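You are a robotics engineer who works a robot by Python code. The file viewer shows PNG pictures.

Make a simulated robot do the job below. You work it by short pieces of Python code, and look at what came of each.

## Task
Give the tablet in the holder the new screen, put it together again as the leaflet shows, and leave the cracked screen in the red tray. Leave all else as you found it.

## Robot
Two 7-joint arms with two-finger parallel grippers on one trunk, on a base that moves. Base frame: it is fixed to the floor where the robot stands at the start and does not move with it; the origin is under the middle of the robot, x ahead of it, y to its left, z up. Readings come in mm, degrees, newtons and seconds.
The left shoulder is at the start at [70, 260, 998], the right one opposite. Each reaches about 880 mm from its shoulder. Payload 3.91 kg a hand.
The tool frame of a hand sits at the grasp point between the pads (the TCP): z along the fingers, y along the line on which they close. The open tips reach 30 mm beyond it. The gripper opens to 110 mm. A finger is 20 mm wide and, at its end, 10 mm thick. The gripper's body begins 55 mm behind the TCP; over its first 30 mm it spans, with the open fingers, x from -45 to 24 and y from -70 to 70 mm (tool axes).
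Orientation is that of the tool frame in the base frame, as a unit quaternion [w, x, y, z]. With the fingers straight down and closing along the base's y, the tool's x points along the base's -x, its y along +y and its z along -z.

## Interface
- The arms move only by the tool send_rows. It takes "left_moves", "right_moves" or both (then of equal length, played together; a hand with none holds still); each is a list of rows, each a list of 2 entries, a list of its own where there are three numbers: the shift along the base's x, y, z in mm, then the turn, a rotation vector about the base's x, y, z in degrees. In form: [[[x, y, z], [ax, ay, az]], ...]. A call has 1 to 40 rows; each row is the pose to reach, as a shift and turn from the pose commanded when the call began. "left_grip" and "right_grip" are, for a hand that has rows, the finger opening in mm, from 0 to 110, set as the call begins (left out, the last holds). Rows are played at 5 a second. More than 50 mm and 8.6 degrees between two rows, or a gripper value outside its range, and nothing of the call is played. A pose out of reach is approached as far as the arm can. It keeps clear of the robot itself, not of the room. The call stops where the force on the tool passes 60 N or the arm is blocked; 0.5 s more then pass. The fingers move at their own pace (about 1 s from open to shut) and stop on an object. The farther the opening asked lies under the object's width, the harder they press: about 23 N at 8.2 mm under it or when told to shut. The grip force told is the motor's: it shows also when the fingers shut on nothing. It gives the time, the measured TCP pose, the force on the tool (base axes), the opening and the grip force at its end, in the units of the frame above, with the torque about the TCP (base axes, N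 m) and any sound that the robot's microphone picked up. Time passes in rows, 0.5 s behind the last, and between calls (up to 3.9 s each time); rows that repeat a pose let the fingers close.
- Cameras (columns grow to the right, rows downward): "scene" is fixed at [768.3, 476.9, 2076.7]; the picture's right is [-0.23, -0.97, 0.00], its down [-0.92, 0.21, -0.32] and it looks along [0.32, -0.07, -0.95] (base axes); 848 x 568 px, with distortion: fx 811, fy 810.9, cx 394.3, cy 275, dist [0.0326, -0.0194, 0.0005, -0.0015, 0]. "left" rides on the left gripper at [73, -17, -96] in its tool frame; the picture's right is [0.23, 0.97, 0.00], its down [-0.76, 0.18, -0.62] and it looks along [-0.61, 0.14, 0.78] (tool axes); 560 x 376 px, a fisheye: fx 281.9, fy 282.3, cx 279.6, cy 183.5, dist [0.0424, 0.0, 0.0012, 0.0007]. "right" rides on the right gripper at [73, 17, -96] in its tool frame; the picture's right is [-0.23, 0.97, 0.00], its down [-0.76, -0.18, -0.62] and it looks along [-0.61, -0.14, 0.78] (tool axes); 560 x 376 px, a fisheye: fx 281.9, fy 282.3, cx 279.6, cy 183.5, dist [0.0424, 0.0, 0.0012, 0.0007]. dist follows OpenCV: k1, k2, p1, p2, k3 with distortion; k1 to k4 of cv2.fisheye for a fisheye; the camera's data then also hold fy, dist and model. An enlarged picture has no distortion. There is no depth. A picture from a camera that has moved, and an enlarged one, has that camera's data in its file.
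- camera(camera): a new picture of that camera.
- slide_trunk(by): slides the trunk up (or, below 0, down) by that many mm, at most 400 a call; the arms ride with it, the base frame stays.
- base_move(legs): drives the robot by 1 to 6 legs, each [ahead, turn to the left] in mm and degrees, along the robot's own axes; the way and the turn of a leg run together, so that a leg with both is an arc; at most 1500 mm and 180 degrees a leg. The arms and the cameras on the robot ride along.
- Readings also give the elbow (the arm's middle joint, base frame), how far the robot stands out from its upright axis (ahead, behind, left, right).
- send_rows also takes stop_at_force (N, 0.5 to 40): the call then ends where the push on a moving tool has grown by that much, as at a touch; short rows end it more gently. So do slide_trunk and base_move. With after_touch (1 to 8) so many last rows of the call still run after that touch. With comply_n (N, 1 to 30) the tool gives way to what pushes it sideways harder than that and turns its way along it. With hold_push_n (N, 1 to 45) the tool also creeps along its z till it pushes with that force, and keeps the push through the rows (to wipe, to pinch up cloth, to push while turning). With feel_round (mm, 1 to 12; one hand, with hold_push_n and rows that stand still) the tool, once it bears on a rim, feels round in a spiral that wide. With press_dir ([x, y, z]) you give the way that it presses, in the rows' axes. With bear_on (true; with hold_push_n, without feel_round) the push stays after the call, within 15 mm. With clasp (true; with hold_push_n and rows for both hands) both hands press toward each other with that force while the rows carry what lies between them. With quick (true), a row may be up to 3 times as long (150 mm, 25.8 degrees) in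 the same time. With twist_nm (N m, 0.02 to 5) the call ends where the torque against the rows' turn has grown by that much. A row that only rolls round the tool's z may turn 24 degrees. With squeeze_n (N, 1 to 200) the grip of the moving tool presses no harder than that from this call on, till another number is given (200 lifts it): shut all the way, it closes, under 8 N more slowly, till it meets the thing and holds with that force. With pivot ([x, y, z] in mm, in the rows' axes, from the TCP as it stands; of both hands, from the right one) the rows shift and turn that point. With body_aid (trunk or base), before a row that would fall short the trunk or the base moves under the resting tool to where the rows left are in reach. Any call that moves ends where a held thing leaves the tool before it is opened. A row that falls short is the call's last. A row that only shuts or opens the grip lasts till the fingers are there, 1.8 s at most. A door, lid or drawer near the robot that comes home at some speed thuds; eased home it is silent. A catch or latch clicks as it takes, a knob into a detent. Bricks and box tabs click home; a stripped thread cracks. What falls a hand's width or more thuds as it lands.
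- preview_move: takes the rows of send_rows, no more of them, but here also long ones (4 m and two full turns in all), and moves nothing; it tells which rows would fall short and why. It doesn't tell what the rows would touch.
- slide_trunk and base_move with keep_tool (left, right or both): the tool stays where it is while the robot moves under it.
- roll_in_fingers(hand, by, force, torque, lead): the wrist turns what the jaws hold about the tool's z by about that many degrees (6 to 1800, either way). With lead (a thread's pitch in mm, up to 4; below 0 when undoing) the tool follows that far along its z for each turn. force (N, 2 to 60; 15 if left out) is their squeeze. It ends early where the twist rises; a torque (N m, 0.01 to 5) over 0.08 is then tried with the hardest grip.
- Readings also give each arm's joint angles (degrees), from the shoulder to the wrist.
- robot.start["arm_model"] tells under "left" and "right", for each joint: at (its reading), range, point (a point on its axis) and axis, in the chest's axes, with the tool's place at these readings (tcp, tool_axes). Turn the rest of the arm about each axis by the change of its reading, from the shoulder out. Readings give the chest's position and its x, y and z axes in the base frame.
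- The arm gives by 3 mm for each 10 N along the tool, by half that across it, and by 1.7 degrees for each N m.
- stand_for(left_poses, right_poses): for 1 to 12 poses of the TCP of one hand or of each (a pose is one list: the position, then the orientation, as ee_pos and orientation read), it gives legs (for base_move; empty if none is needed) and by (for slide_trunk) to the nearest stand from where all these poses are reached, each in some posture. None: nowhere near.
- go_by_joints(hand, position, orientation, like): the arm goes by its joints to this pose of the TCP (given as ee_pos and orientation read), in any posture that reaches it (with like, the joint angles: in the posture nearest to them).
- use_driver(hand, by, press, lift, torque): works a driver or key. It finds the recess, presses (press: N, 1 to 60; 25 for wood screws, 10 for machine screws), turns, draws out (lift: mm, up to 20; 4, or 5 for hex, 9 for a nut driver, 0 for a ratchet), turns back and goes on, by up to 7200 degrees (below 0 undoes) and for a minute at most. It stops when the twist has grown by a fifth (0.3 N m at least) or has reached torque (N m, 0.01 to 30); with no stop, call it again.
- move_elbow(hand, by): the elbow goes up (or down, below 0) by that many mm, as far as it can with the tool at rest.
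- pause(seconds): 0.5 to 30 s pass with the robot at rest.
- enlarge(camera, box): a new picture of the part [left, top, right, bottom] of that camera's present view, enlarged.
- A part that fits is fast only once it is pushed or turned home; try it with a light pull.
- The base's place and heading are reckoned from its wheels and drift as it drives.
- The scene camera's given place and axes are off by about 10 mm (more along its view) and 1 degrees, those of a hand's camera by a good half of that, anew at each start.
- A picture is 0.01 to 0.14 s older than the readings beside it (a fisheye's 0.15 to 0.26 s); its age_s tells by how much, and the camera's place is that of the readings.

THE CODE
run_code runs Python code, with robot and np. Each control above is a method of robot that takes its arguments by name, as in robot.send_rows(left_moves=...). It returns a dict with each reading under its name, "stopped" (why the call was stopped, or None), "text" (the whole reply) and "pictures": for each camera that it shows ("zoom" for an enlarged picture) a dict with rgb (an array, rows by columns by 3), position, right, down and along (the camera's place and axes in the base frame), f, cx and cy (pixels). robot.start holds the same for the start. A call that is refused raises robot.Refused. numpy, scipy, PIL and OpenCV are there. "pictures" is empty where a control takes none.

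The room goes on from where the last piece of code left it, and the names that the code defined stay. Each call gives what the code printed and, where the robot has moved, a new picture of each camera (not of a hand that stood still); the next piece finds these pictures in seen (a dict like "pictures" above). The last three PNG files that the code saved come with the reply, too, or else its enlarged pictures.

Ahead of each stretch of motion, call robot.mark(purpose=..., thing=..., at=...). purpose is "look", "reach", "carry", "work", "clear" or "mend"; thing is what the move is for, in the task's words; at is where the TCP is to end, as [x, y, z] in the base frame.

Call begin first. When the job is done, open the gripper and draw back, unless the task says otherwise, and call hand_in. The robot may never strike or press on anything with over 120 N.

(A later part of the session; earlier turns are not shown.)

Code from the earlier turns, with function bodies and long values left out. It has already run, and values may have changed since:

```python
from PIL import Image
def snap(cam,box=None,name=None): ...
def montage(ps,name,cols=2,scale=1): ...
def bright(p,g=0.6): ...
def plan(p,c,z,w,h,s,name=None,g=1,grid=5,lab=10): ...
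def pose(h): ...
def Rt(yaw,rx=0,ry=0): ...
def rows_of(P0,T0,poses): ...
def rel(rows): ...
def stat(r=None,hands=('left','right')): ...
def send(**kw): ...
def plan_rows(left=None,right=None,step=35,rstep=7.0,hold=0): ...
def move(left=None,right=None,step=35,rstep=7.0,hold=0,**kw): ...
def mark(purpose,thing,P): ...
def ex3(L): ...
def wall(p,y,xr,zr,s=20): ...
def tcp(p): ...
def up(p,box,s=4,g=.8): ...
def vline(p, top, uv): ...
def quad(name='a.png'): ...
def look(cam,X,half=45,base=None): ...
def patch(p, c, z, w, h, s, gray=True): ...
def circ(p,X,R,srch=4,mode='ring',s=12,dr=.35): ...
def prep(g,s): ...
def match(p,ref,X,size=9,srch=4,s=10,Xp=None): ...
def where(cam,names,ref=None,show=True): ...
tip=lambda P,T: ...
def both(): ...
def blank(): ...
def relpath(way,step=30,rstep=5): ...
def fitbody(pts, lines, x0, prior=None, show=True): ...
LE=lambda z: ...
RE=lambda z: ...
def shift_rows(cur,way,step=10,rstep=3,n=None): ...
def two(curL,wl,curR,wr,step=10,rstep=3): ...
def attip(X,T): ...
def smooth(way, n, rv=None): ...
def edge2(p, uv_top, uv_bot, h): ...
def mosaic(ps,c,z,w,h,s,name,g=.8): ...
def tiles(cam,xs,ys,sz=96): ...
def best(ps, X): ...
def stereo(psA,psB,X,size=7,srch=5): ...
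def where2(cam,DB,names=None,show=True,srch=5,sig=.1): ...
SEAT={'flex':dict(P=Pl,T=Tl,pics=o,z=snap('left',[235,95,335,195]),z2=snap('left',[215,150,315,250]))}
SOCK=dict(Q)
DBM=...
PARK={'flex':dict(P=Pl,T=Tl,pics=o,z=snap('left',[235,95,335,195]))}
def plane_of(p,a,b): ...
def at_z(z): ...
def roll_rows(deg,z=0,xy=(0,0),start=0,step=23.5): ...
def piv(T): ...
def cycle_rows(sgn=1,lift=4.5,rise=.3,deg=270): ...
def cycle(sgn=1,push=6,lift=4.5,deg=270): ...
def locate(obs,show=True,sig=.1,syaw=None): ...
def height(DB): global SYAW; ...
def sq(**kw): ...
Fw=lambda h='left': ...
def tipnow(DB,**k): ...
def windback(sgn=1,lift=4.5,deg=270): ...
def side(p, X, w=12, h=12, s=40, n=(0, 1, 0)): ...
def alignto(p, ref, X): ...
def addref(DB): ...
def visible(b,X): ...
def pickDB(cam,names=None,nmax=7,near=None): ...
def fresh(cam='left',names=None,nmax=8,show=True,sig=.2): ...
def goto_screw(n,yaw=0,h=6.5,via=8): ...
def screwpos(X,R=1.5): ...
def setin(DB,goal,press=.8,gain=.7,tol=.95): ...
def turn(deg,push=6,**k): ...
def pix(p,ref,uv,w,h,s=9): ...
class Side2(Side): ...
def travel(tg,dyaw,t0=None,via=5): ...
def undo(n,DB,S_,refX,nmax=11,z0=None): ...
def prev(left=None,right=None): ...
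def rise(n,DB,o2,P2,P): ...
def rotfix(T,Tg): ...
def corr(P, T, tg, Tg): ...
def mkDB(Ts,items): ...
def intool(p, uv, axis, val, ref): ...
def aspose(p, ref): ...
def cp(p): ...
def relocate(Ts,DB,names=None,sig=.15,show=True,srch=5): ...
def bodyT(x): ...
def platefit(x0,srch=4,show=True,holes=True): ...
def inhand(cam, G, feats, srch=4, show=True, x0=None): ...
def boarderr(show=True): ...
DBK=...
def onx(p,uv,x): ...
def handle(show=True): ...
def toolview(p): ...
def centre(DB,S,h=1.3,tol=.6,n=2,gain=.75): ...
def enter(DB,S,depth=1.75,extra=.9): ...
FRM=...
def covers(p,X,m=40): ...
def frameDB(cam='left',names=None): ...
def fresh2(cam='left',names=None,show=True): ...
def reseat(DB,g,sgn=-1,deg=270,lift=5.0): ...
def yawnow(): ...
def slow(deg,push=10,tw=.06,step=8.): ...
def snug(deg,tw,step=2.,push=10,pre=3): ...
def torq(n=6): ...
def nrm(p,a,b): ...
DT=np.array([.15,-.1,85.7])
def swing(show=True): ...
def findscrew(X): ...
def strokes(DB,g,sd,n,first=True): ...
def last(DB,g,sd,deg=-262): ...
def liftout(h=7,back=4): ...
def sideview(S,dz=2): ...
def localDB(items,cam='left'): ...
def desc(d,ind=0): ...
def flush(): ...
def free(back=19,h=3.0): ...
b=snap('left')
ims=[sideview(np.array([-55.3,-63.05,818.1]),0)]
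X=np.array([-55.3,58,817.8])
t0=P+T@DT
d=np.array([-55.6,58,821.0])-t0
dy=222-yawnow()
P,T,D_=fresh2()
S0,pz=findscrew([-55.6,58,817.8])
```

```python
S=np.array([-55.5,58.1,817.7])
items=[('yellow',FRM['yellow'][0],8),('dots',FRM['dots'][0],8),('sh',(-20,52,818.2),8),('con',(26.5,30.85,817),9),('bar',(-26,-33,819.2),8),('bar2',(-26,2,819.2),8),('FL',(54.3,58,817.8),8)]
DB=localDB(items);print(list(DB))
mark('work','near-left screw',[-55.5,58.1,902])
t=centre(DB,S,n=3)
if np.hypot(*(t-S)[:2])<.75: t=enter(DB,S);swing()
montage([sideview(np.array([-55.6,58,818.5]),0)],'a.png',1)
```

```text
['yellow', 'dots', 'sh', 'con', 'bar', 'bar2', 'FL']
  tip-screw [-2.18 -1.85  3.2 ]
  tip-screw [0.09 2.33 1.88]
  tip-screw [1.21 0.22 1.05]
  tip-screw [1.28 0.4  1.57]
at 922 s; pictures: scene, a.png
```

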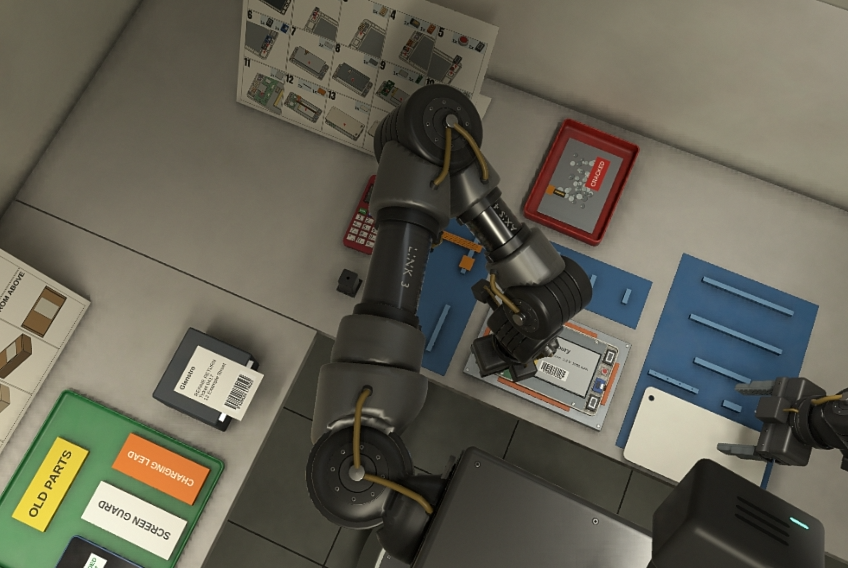

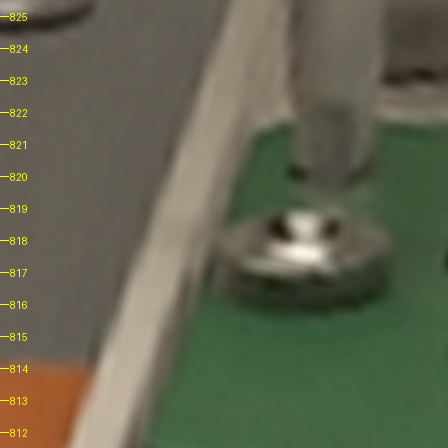

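```python
t=tipnow(DB);d=S-[0,0,1.0]-t;d[:2]*=.85
sq(left_moves=rel([[[d[0],d[1],d[2]*.2]],[[d[0],d[1],d[2]*.6]],[[d[0],d[1],d[2]]],[[d[0],d[1],d[2]-.6]]]))
t=tipnow(DB);print(t-S,Fw());swing()
montage([sideview(np.array([-55.6,58,818.5]),0)],'a.png',1)
```

```text
[-0.45 -0.55  0.02] [0.17 0.62 5.3 ]
  cap moved [-0.26 -0.01] 0.92
at 923 s; pictures: scene, a.png
```

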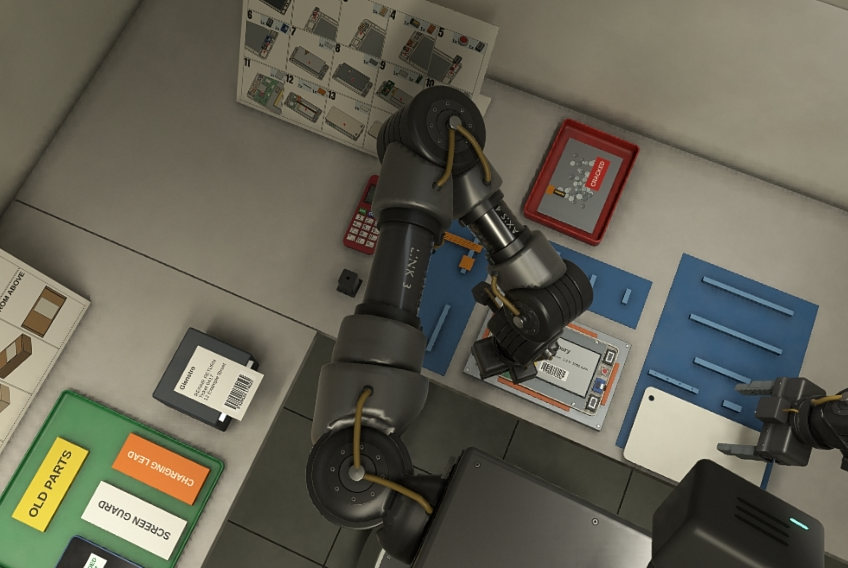

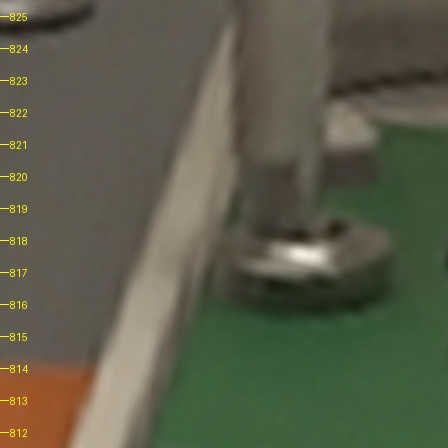

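```python
sq(left_moves=rel([[[.2,.2,1.]],[[.55,.55,1.]],[[.55,.55,-.2]],[[.55,.55,-1.2]],[[.55,.55,-1.2]]]))
t=tipnow(DB);print(t-S,Fw());swing()
montage([sideview(np.array([-55.6,58,818.5]),0)],'a.png',1)
```

```text
[-0.21 -0.32 -0.93] [0.36 1.88 5.5 ]
  cap moved [-0.25 -0.04] 0.92
at 924 s; pictures: scene, a.png
```

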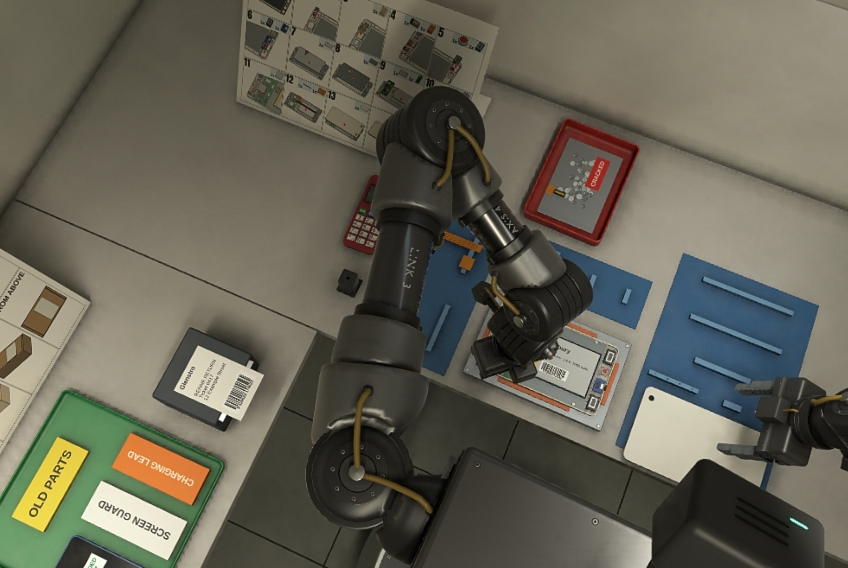

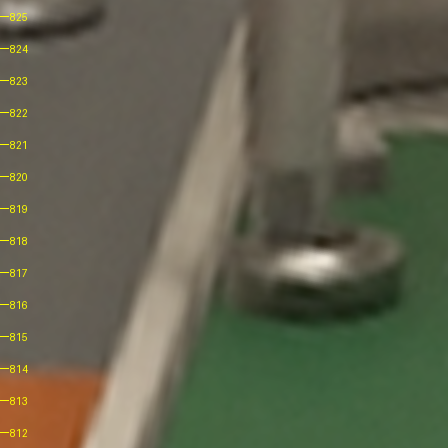

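```python
pz=snap('left',[262,75,302,115])
montage([sideview(np.array([-55.6,58,818.5]),0),plan(pz,(-55.6,58),817.7,14,14,32,None,.8,1,5)],'a.png',2)
stat(hands=('left',))
```

```text
left P [-54.49  58.68 903.9 ] ypr [-138.21   -0.43   -0.2 ] F [0.36 1.88 5.5 ] M [ 0.15 -0.03  0.06] w 13.6 gf 22.9 q [94, 19, -118, 138, -68, -18, 68]
at 924 s; pictures: a.png
```

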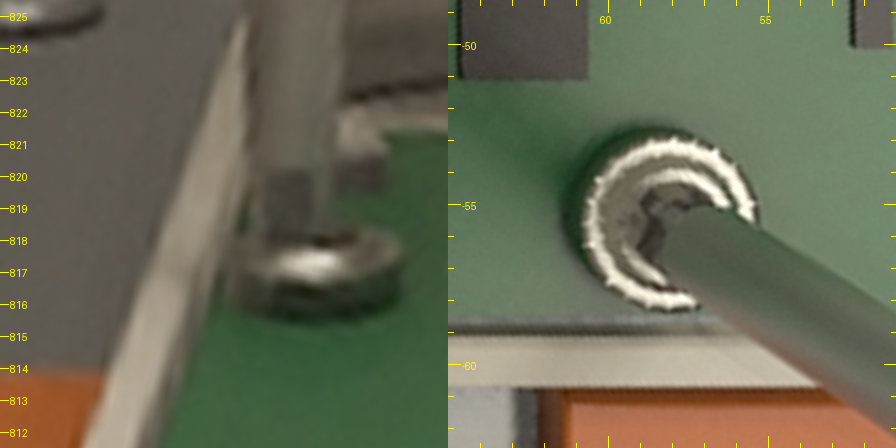

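```python
sq(left_moves=rel([[[.2,.2,1.2]],[[.55,.6,1.4]],[[.55,.6,.2]],[[.55,.6,-.6]],[[.55,.6,-.6]]]))
t=tipnow(DB);print(t-S,Fw());swing()
pz=snap('left',[262,75,302,115])
montage([sideview(np.array([-55.6,58,818.5]),0),plan(pz,(-55.6,58),817.7,14,14,32,None,.8,1,5)],'a.png',2)
```

```text
[ 0.1   0.12 -1.65] [ 0.07 -0.94  9.  ]
  cap moved [-0.26 -0.02] 0.93
at 925 s; pictures: scene, a.png
```

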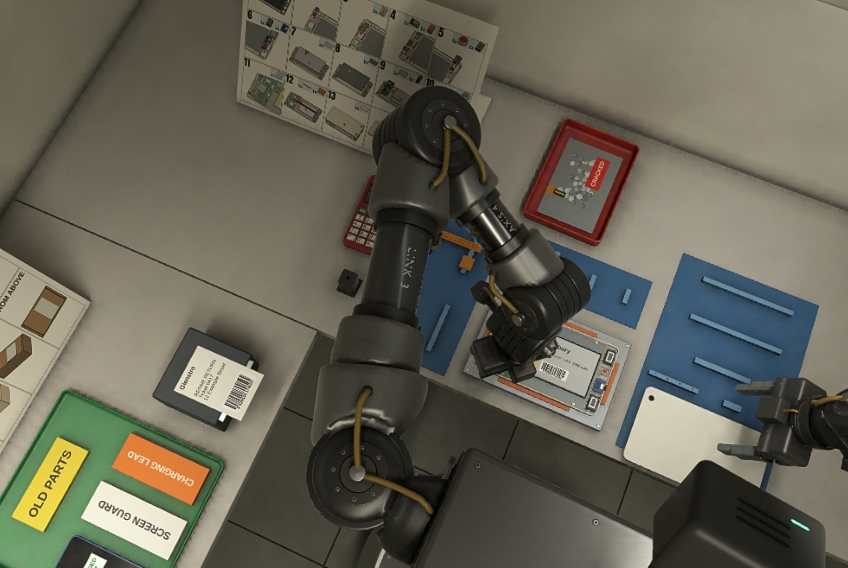

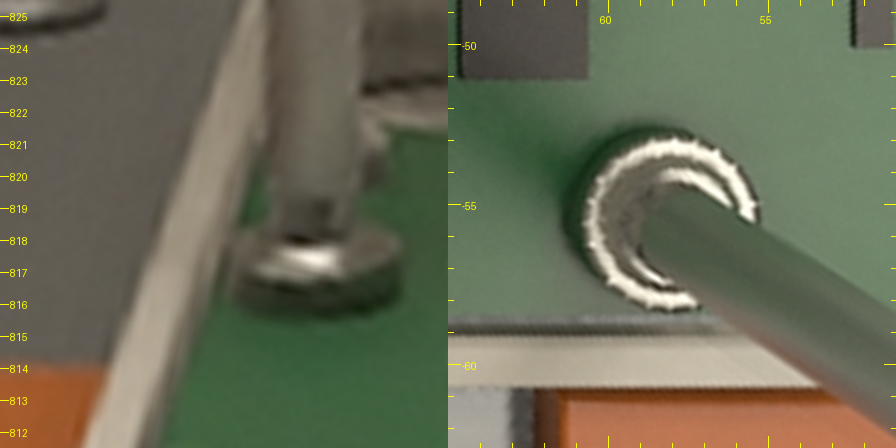

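```python
r=snug(-44,.10,step=4.,push=10,pre=0);torq(6);swing()
montage([sideview(np.array([-55.6,58,818.5]),0)],'a.png',1)
```

```text
| snug turned 43.6 F [-1.13 -0.83  9.  ] M [-0.02, 0.11, 0.07] w 13.6 t 928.3
  Mz [0.04 0.07 0.01 0.05 0.05 0.03] mean [-0.02  0.09  0.04  8.75] t 931.3
  cap moved [-0.26  0.03] 0.94
at 931 s; pictures: scene, left, a.png
```

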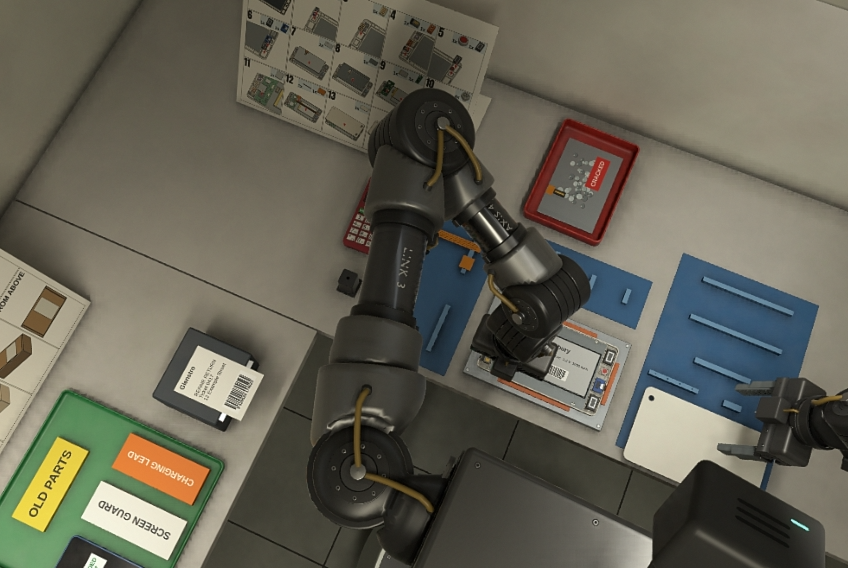

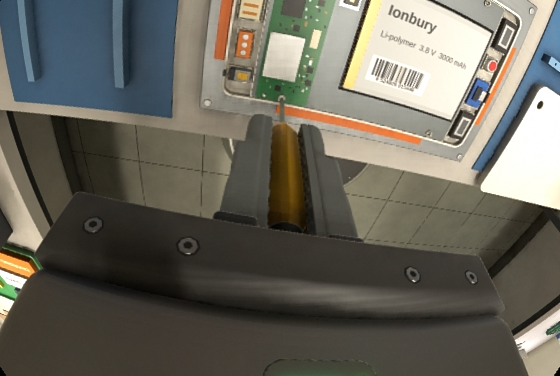

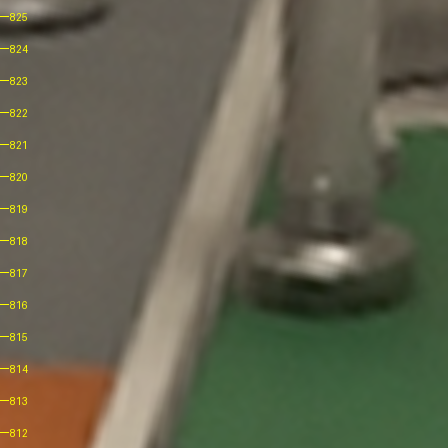

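```python
r=snug(-19,.06,step=4.,push=10,pre=0)
mark('clear','near-left screw',[-55.5,58.1,906])
free(19,3.8)
P,T,D_=fresh2();print('tip',P+T@DT)
montage([sideview(np.array([-55.6,58,818.5]),0)],'a.png',1)
```

```text
| snug turned 19.1 F [-1.2   0.61  8.9 ] M [0.0, 0.09, 0.01] w 13.6 t 933.4
  cap moved [-0.31 -0.  ] 0.96
[-0.01  0.86 -0.4 ]
left TCP [-54.36  59.07 905.53] ypr [178.24  -0.15   0.33] tip [-54.54  58.99 875.53] corr [ 0.03  0.02  0.38 -0.41 -1.96  0.47] res [0.18 0.21 0.22 0.36 0.33 1.26]
  ncc {'dots': 0.72, 'yellow': 0.79, 'spkF': 0.97, 'spkN': 0.98, 'usb': 0.79, 'red': 0.7}
tip [-54.71  58.94 819.83]
at 935 s; pictures: scene, a.png
```

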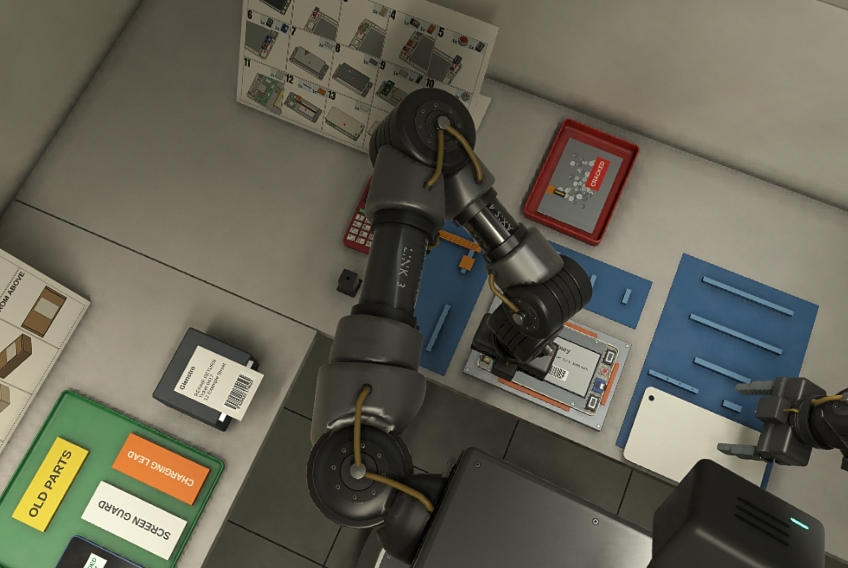

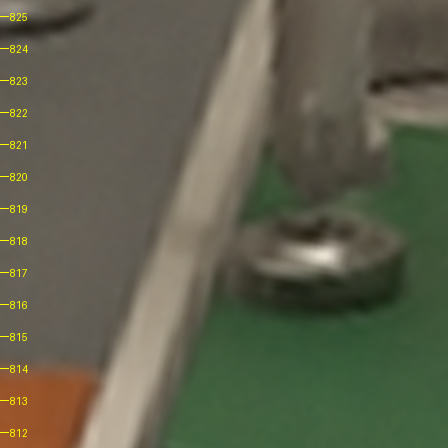

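```python
HOLE=np.array([-14.22,345.5,835.35]);Tg=Rt(180)
Pg=HOLE+[0,0,7]-Tg@DT
mark('carry','screwdriver',HOLE+[0,0,49.5])
P,T=pose('left')
move(left=[(P+[0,2,12],T,12),(P+[8,50,34],Tg),(Pg+[-3,-30,10],Tg),(Pg,Tg,15)],step=40,hold=2)
P,T,o=where2('left',DBK);t=P+T@DT;print('tip-hole',t-HOLE);swing()
pz=snap('left',[250,65,314,129])
montage([plan(pz,HOLE[:2],HOLE[2],30,30,16,None,.6,1,5)],'a.png',1)
```

```text
t 937.7 stopped: None ["left joints allow a turn about the tool's z of: [130.0, -210.0]"]
left P [-13.84 344.96 930.2 ] ypr [-179.82   -0.18   -0.18] F [ 0.12  0.34 -0.6 ] M [-0.02 -0.01  0.  ] w 13.6 gf 22.9 q [104, 73, -120, 125, -74, -6, -38]
left TCP [-14.92 345.17 927.4 ] ypr [-179.78   -0.14   -0.13] tip [-14.85 345.1  897.4 ] corr [ 0.   -0.03 -0.07 -1.07  0.41 -2.07] res [0.15 0.07 0.18 0.07 0.07]
  ncc {'bR': 0.97, 'bL': 0.98, 'tR': 0.75, 'cam': 0.21, 'bFL': 0.89, 'brid': 0.88}
tip-hole [-0.35 -0.43  6.35]
  cap moved [-0.26 -0.03] 0.97
at 938 s; pictures: scene, left, a.png
```

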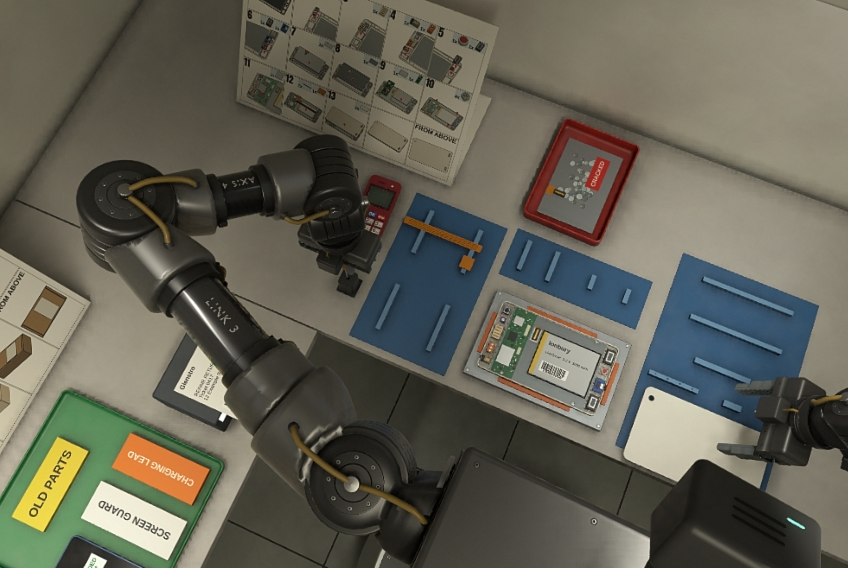

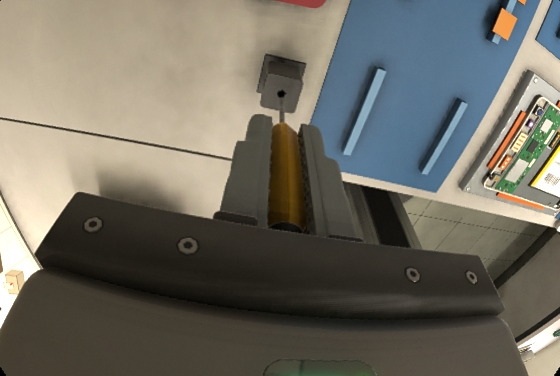

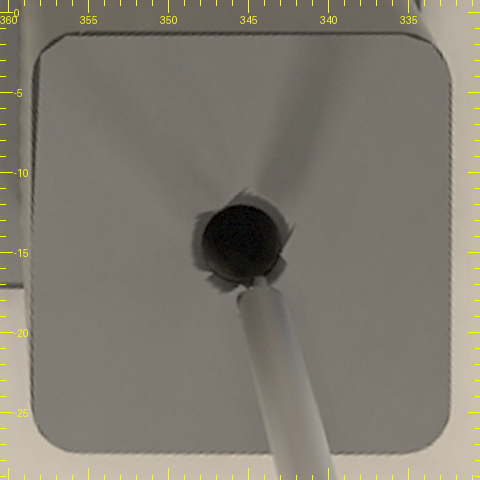

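```python
zs=[-3,-7,-12,-17,-22,-27,-32,-36,-38.5,-40,-41,-41.8,-42.5]
r=send(left_moves=rel([[[.3,.35,z]] for z in zs]),stop_at_force=2.5)
P,T,o=where2('left',DBK);t=P+T@DT;print('tip',t);swing()
```

```text
t 941.1 stopped: stopped in row 13 (left hand): the force on the tool changed by as much as was asked; the commanded pose now lies on the row's line, as far along as the tool got ["left joints allow a turn about the tool's z of: [130.0, -210.0]", "stopped in row 13 (left hand): the force on the tool changed by as much as was asked; the commanded pose now lies on the row's line, as far along as the tool got"]
left P [-13.53 346.05 888.  ] ypr [-179.82   -0.18   -0.18] F [ 0.37 -0.84  1.2 ] M [-0.02  0.04 -0.01] w 13.6 gf 23.1 q [97, 72, -122, 121, -67, -10, -41]
left TCP [-14.17 346.31 885.75] ypr [-179.77   -0.21   -0.06] tip [-14.14 346.2  855.75] corr [ 0.05 -0.    0.06 -0.18  0.44 -0.24] res [0.04 0.   0.08 0.03]
  ncc {'bR': 0.98, 'bL': 0.99, 'tR': 0.89, 'brid': 0.98}
tip [-13.93 346.1  800.05]
  cap moved [-0.26 -0.02] 0.96
at 941 s; pictures: scene, left, 4080_zoom.png, 4081_zoom.png, 4082_zoom.png
```

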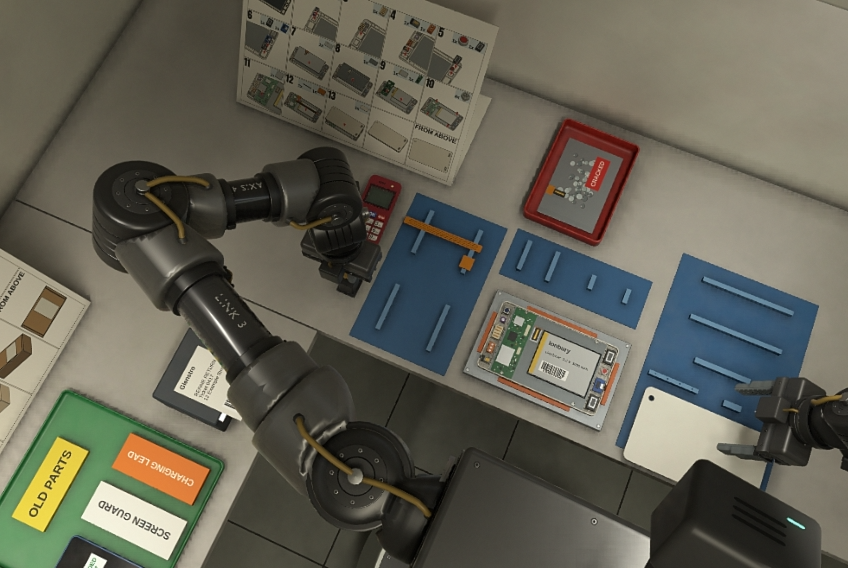

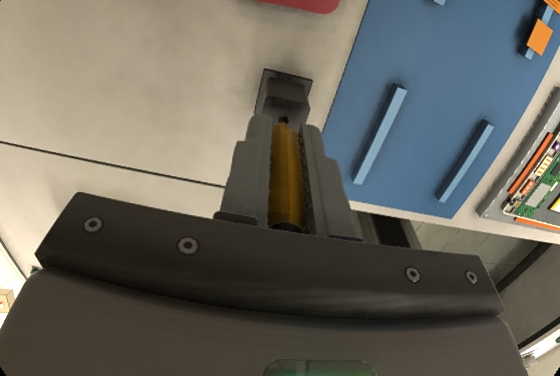

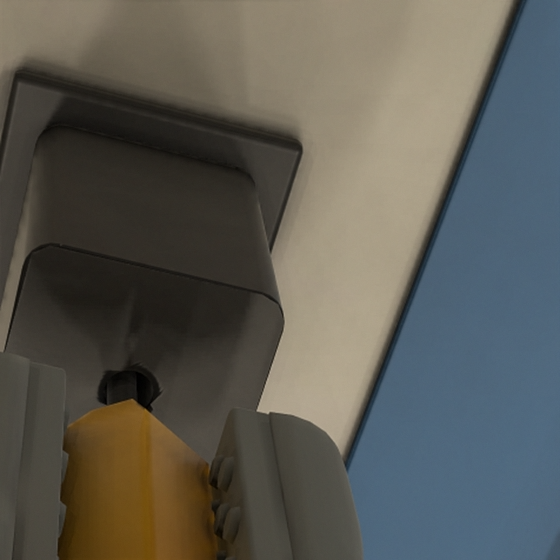

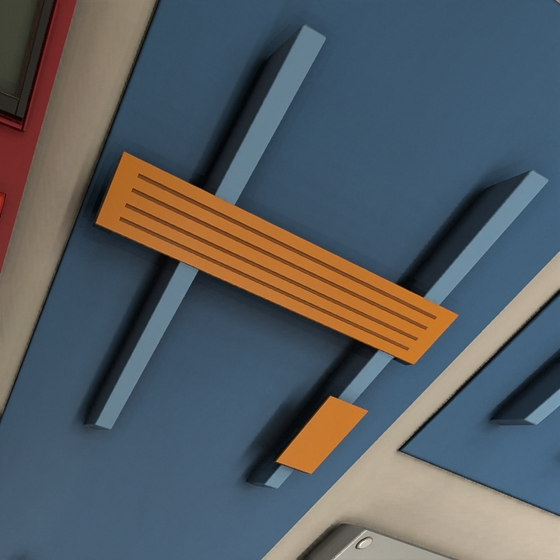

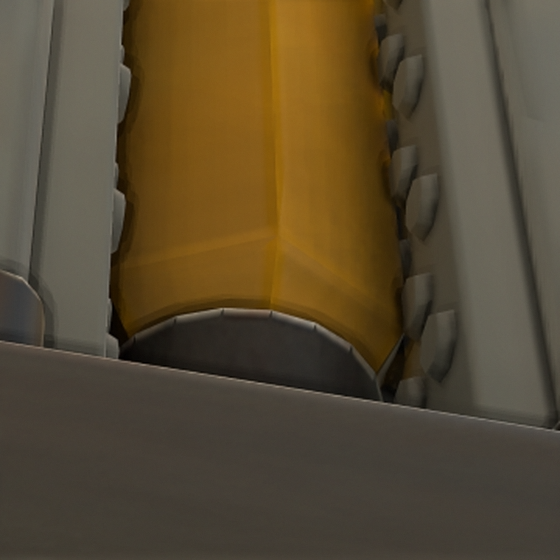

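```python
a=snap('scene',[236,60,336,140]);b=snap('scene',[310,85,460,185]);c=snap('scene',[236,0,500,190])
montage([bright(a,.7),bright(b,.7)],'a.png',2);Image.fromarray(bright(c,.7)).resize((1320,950),Image.BICUBIC).save('b.png')
```

```text
at 941 s; pictures: a.png, b.png
```

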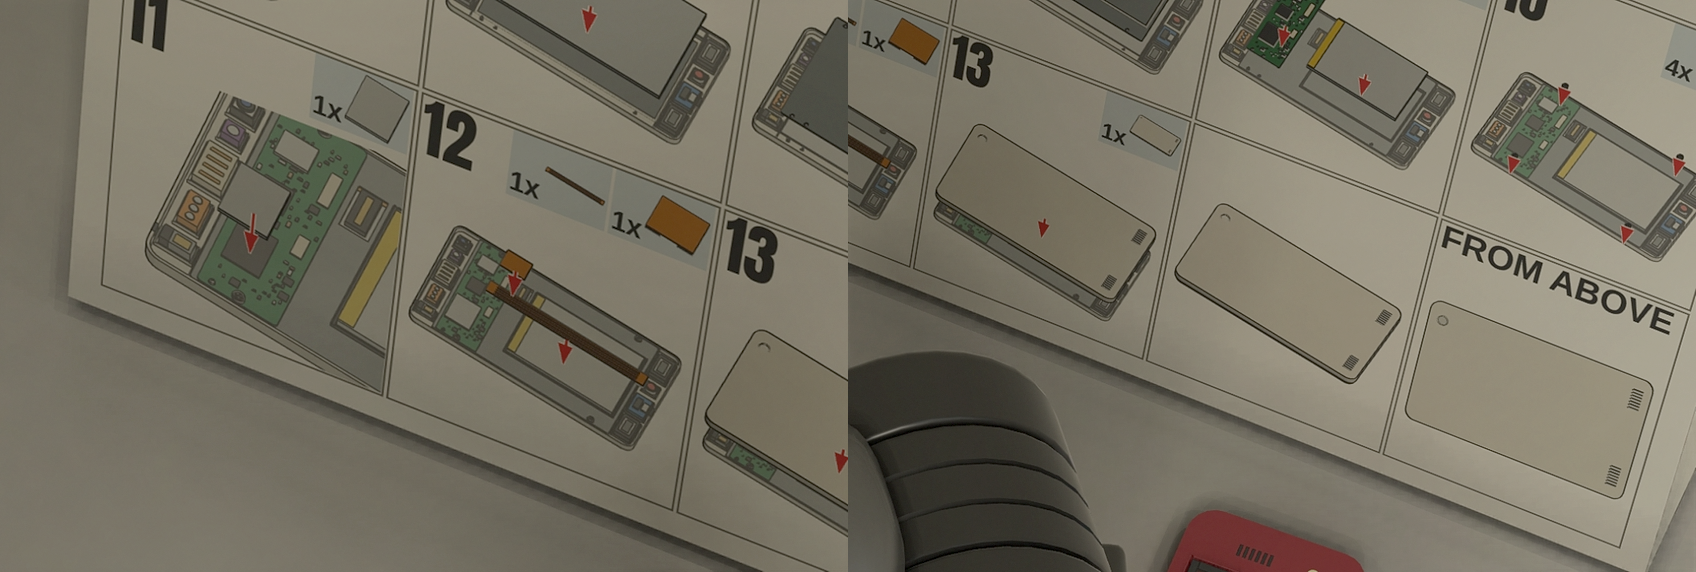

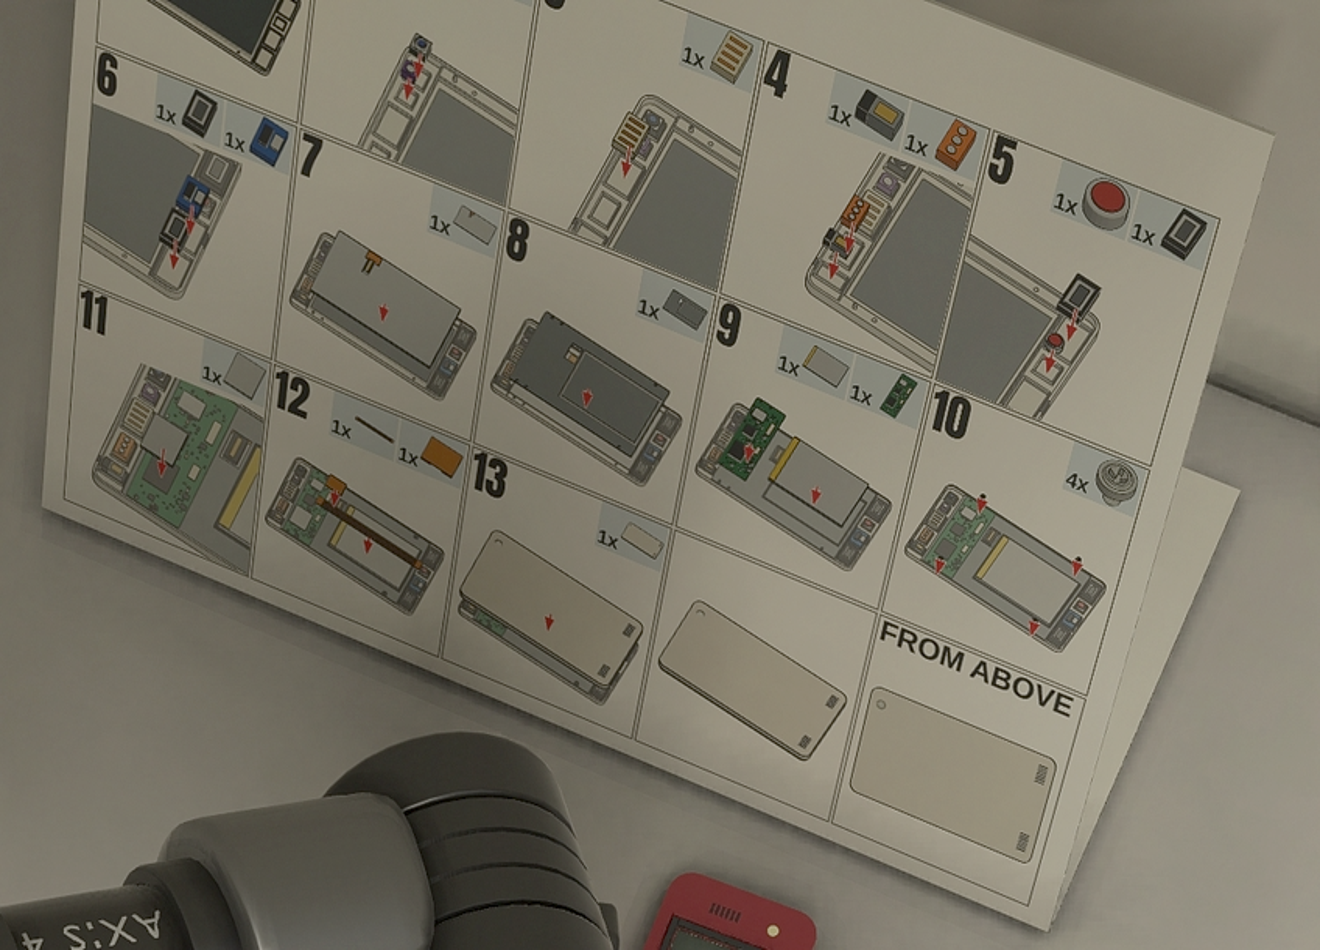

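```python
mark('clear','screwdriver',[20,346,898])
sq(left_moves=rel([[[0,0,.3]]]*3),left_grip=26)
P,T=pose('left')
Tg=Rt(-89.8);Pg=attip([129,290.5,824],Tg)[0]
mark('reach','flex cable',Pg)
move(left=[(P+[31,0,10],T,14),(P+[75,-18,8],Rt(205)),(Pg+[0,0,14],Tg),(Pg,Tg,10)],rstep=8,hold=2,left_grip=26)
print({k:v[1] for k,v in DBM.items()})
P,T,o=where2('left',DBM)
```

```text
t 945.7 stopped: None ["left joints allow a turn about the tool's z of: [220.0, -130.0]"]
left P [128.89 291.4  854.9 ] ypr [-89.6   0.    0. ] F [-0.75 -0.67  0.  ] M [-0.03 -0.02  0.01] w 26.0 gf 0.0 q [85, 50, -108, 92, -68, -4, 44]
{'railI': array([ 78.9, 271. , 809.7]), 'matc': array([187.35, 309.14, 799.7 ]), 'END': array([114.15, 345.13, 818.  ])}
left TCP [128.   290.86 853.63] ypr [-89.58  -0.08   0.06] tip [127.97 290.81 823.63] corr [ 0.03 -0.07 -0.01 -1.21  1.73 -0.76] res [0.09 0.09 0.11]
  ncc {'railI': 0.99, 'matc': 0.98, 'END': 0.99}
at 946 s; pictures: scene, left, 4090_zoom.png, 4091_zoom.png, 4092_zoom.png
```

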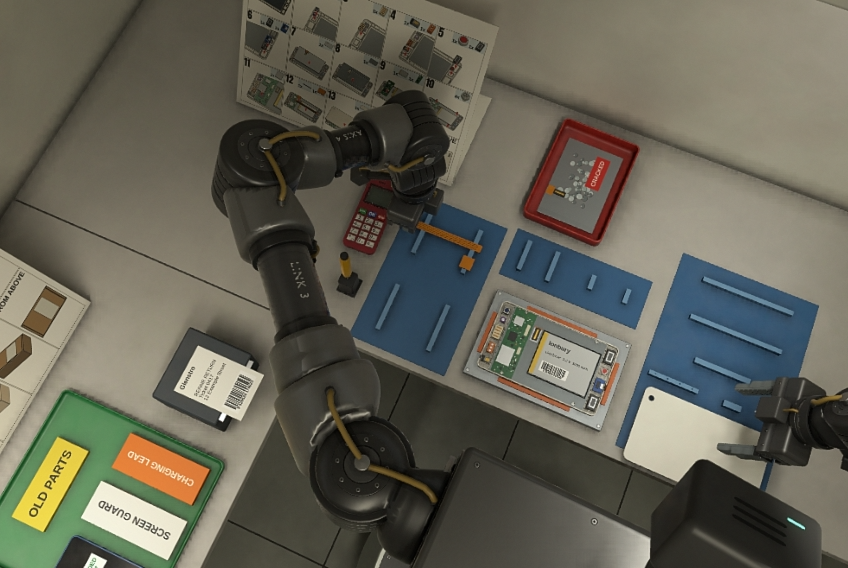

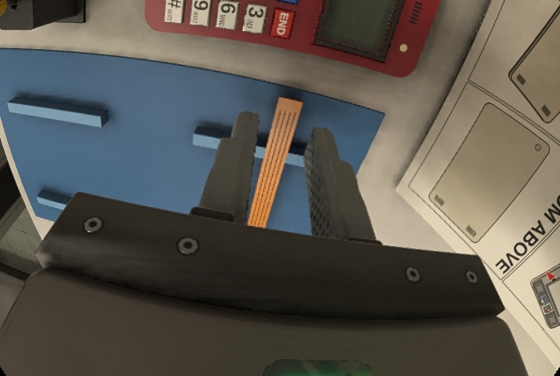

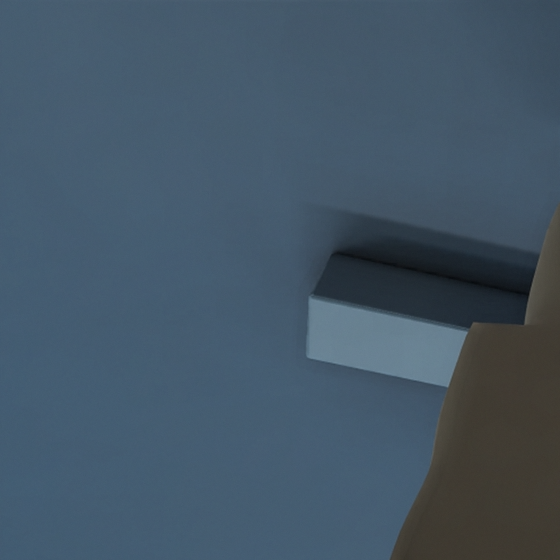

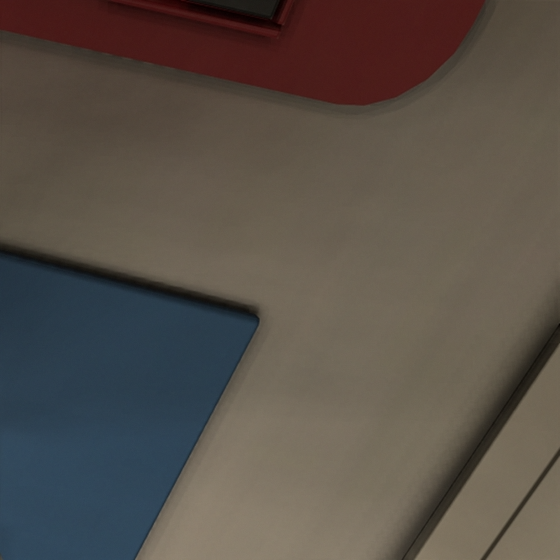

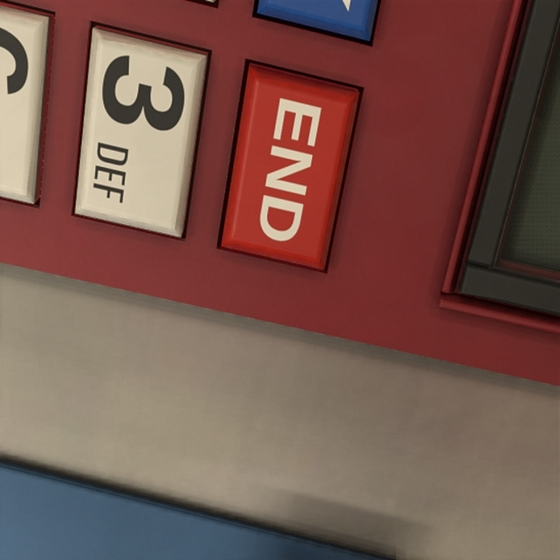

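```python
Ts=[snap('left',b) for b in ([245,80,335,170],[225,150,315,240])]
mosaic(Ts,(129,275),810.2,80,30,14,'a.png')
G=SEAT['flex'];print(desc(G['z']),desc(G['z2']))
montage([bright(G['z'],.8),bright(G['z2'],.8),bright(SOCK['l'],.8),bright(SOCK['r1'],.8),bright(SOCK['r2'],.8),bright(PARK['flex']['z'],.8)],'b.png',3)
```

```text
<pic left tip [-10.67  33.29 817.6 ] ypr [-89.8    0.32  -0.12] w 12.4> <pic left tip [-10.67  33.29 817.6 ] ypr [-89.8    0.32  -0.12] w 12.4>
at 946 s; pictures: a.png, b.png
```

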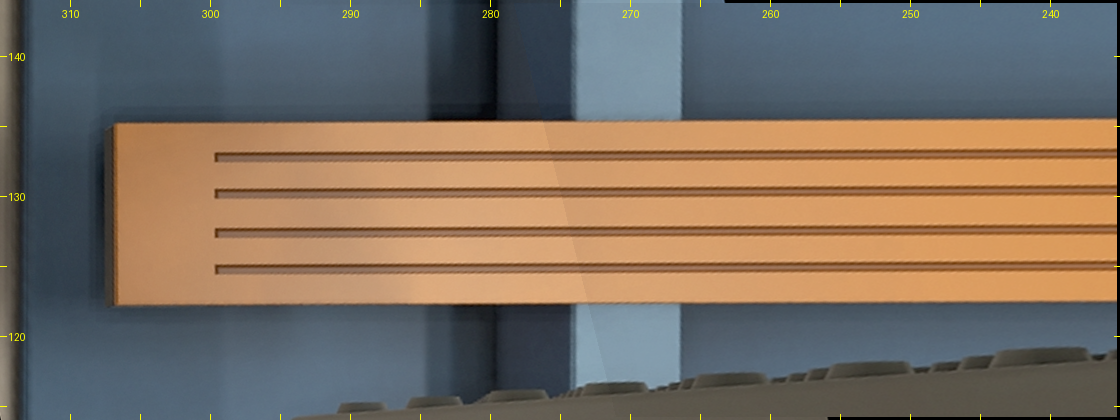

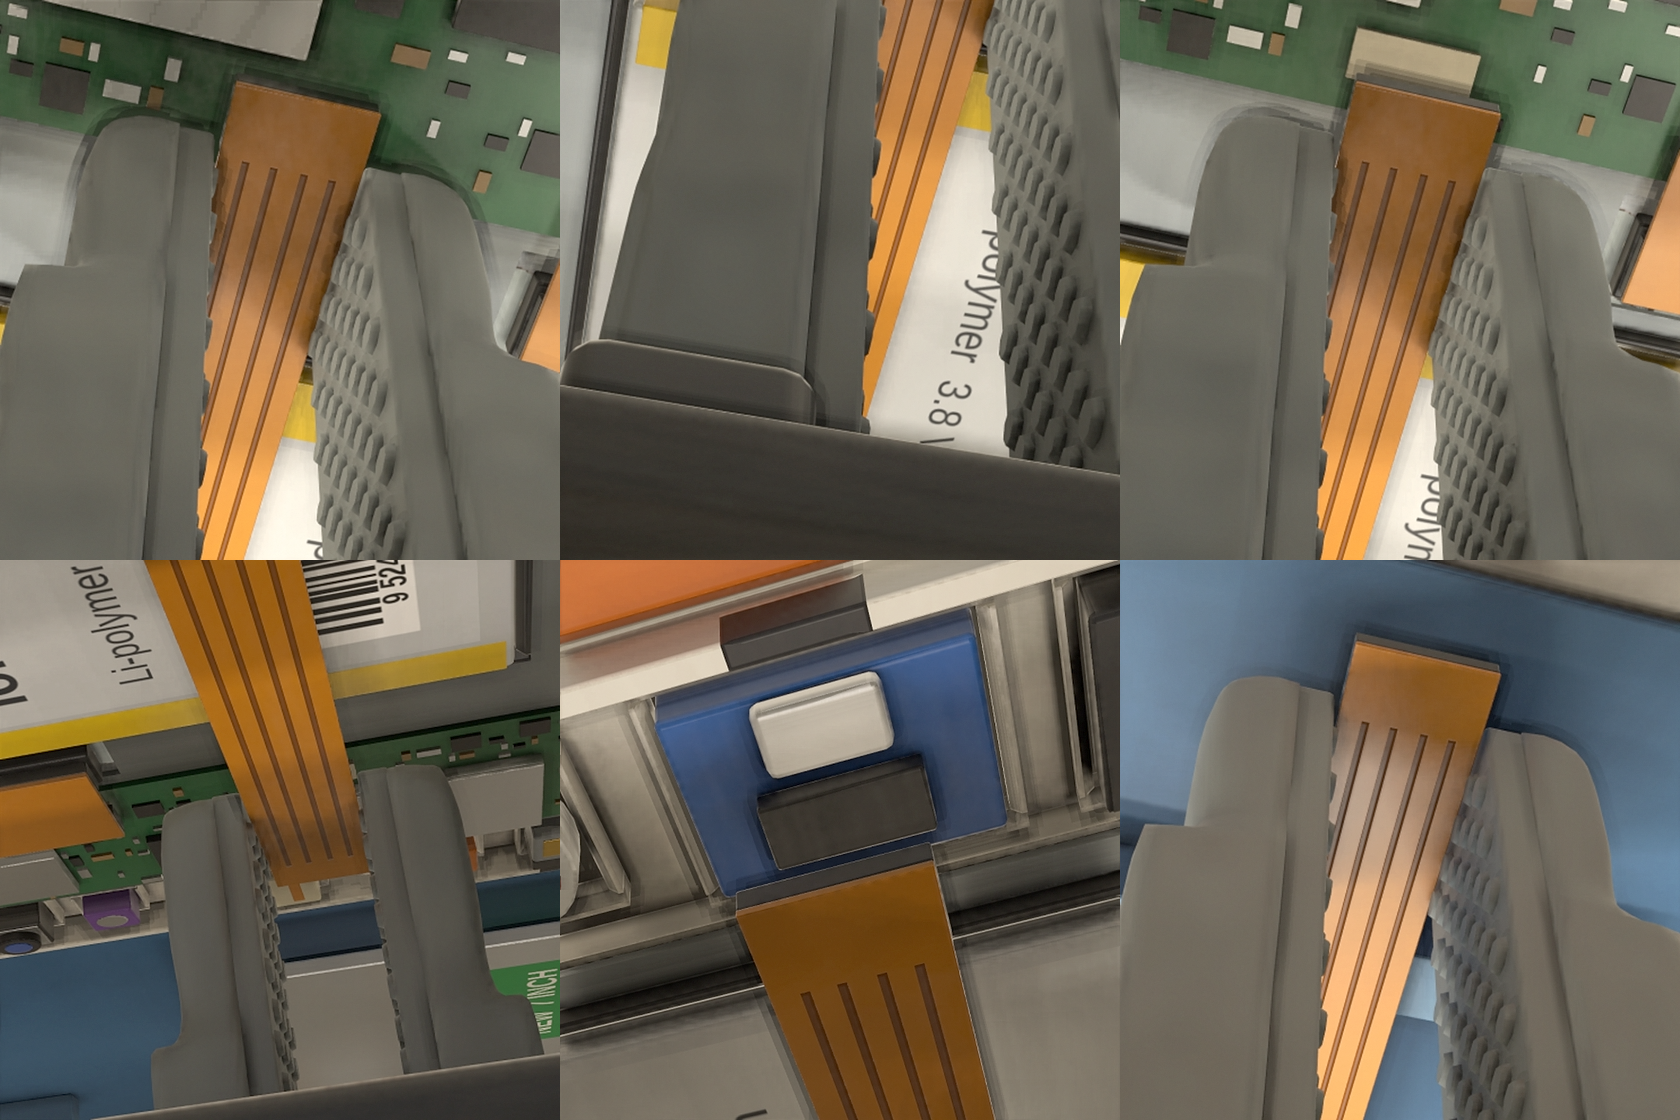

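```python
a=plan(G['z'],(-10.7,41),819.85,24,20,28,None,.8,1,5);b=plan(Ts[0],(128.85,298.8),810.2,24,20,28,None,.8,1,5);c=plan(PARK['flex']['z'],(128.85,298.8),812.6,24,20,28,None,.8,1,5)
montage([a,b,c],'a.png',3)
# height of the parked cable, by stereo with the picture taken from the stand is too far; use two hover views later
```

```text
at 946 s; pictures: none, as the robot has not moved
```

View /workdir/runs/start0/a.png

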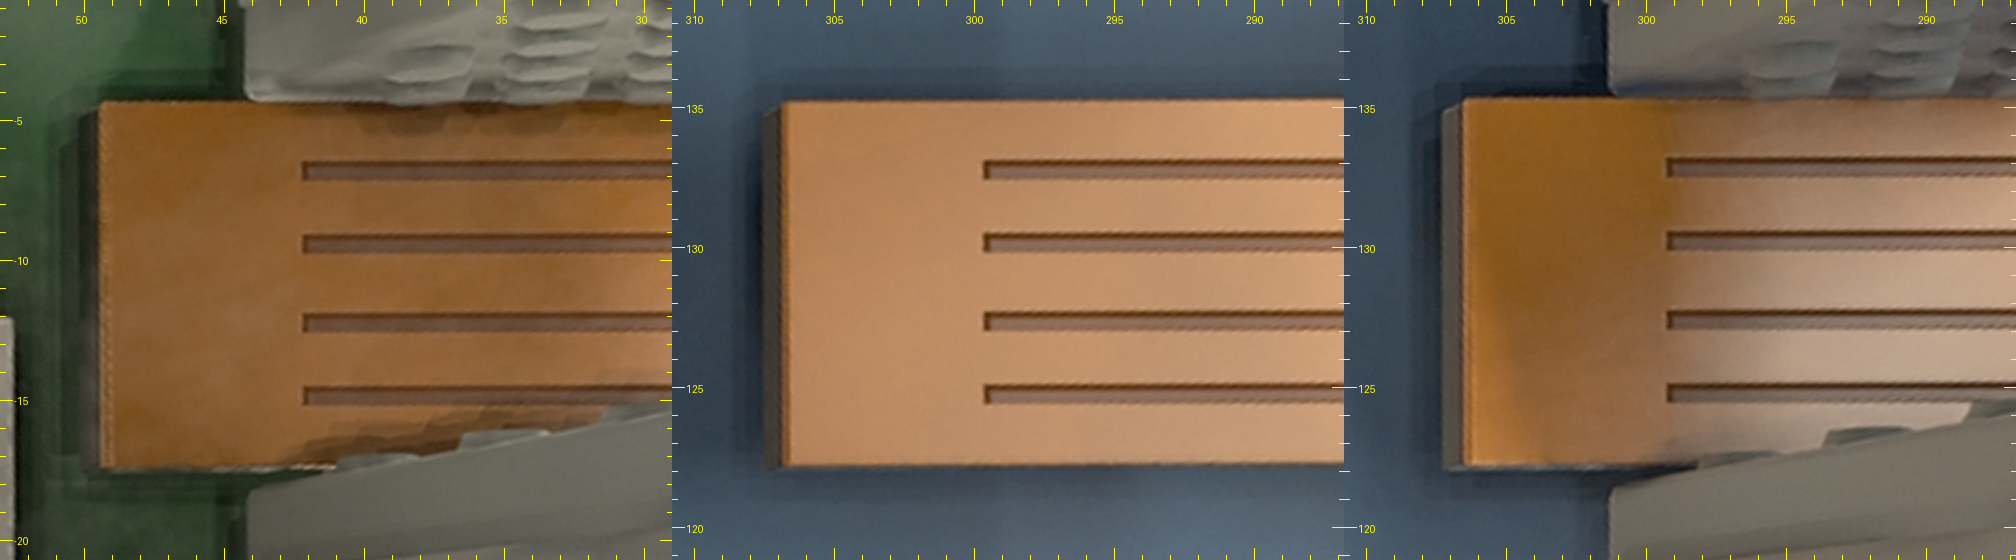

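```python
tg=np.array([128.95,290.75,807.9]);Tg=Rt(-89.84)
mark('reach','flex cable',tg+[0,0,30])
d,rv=corr(P,T,tg,Tg);print(d,rv)
sq(left_moves=smooth([(d*[1,1,.4],rv),(d,rv)],5)+rel([[d,rv]]),left_grip=20)
P,T,o=where2('left',DBM);print(tip(P,T)-tg)
q=snap('left',[235,65,335,165]);montage([plan(q,(128.85,294),810.2,36,30,18,None,.8,1,5)],'a.png',1)
```

```text
[  0.95  -0.11 -15.73] [ 0.08 -0.06 -0.26]
left TCP [129.09 290.93 837.36] ypr [-90.07  -0.02  -0.09] tip [129.14 290.92 807.36] corr [-0.   -0.04 -0.01 -1.29 -1.29  1.71] res [0.05 0.06 0.06]
  ncc {'railI': 0.99, 'matc': 0.98, 'END': 0.98}
[ 0.19  0.17 -0.54]
at 947 s; pictures: scene, left, a.png
```

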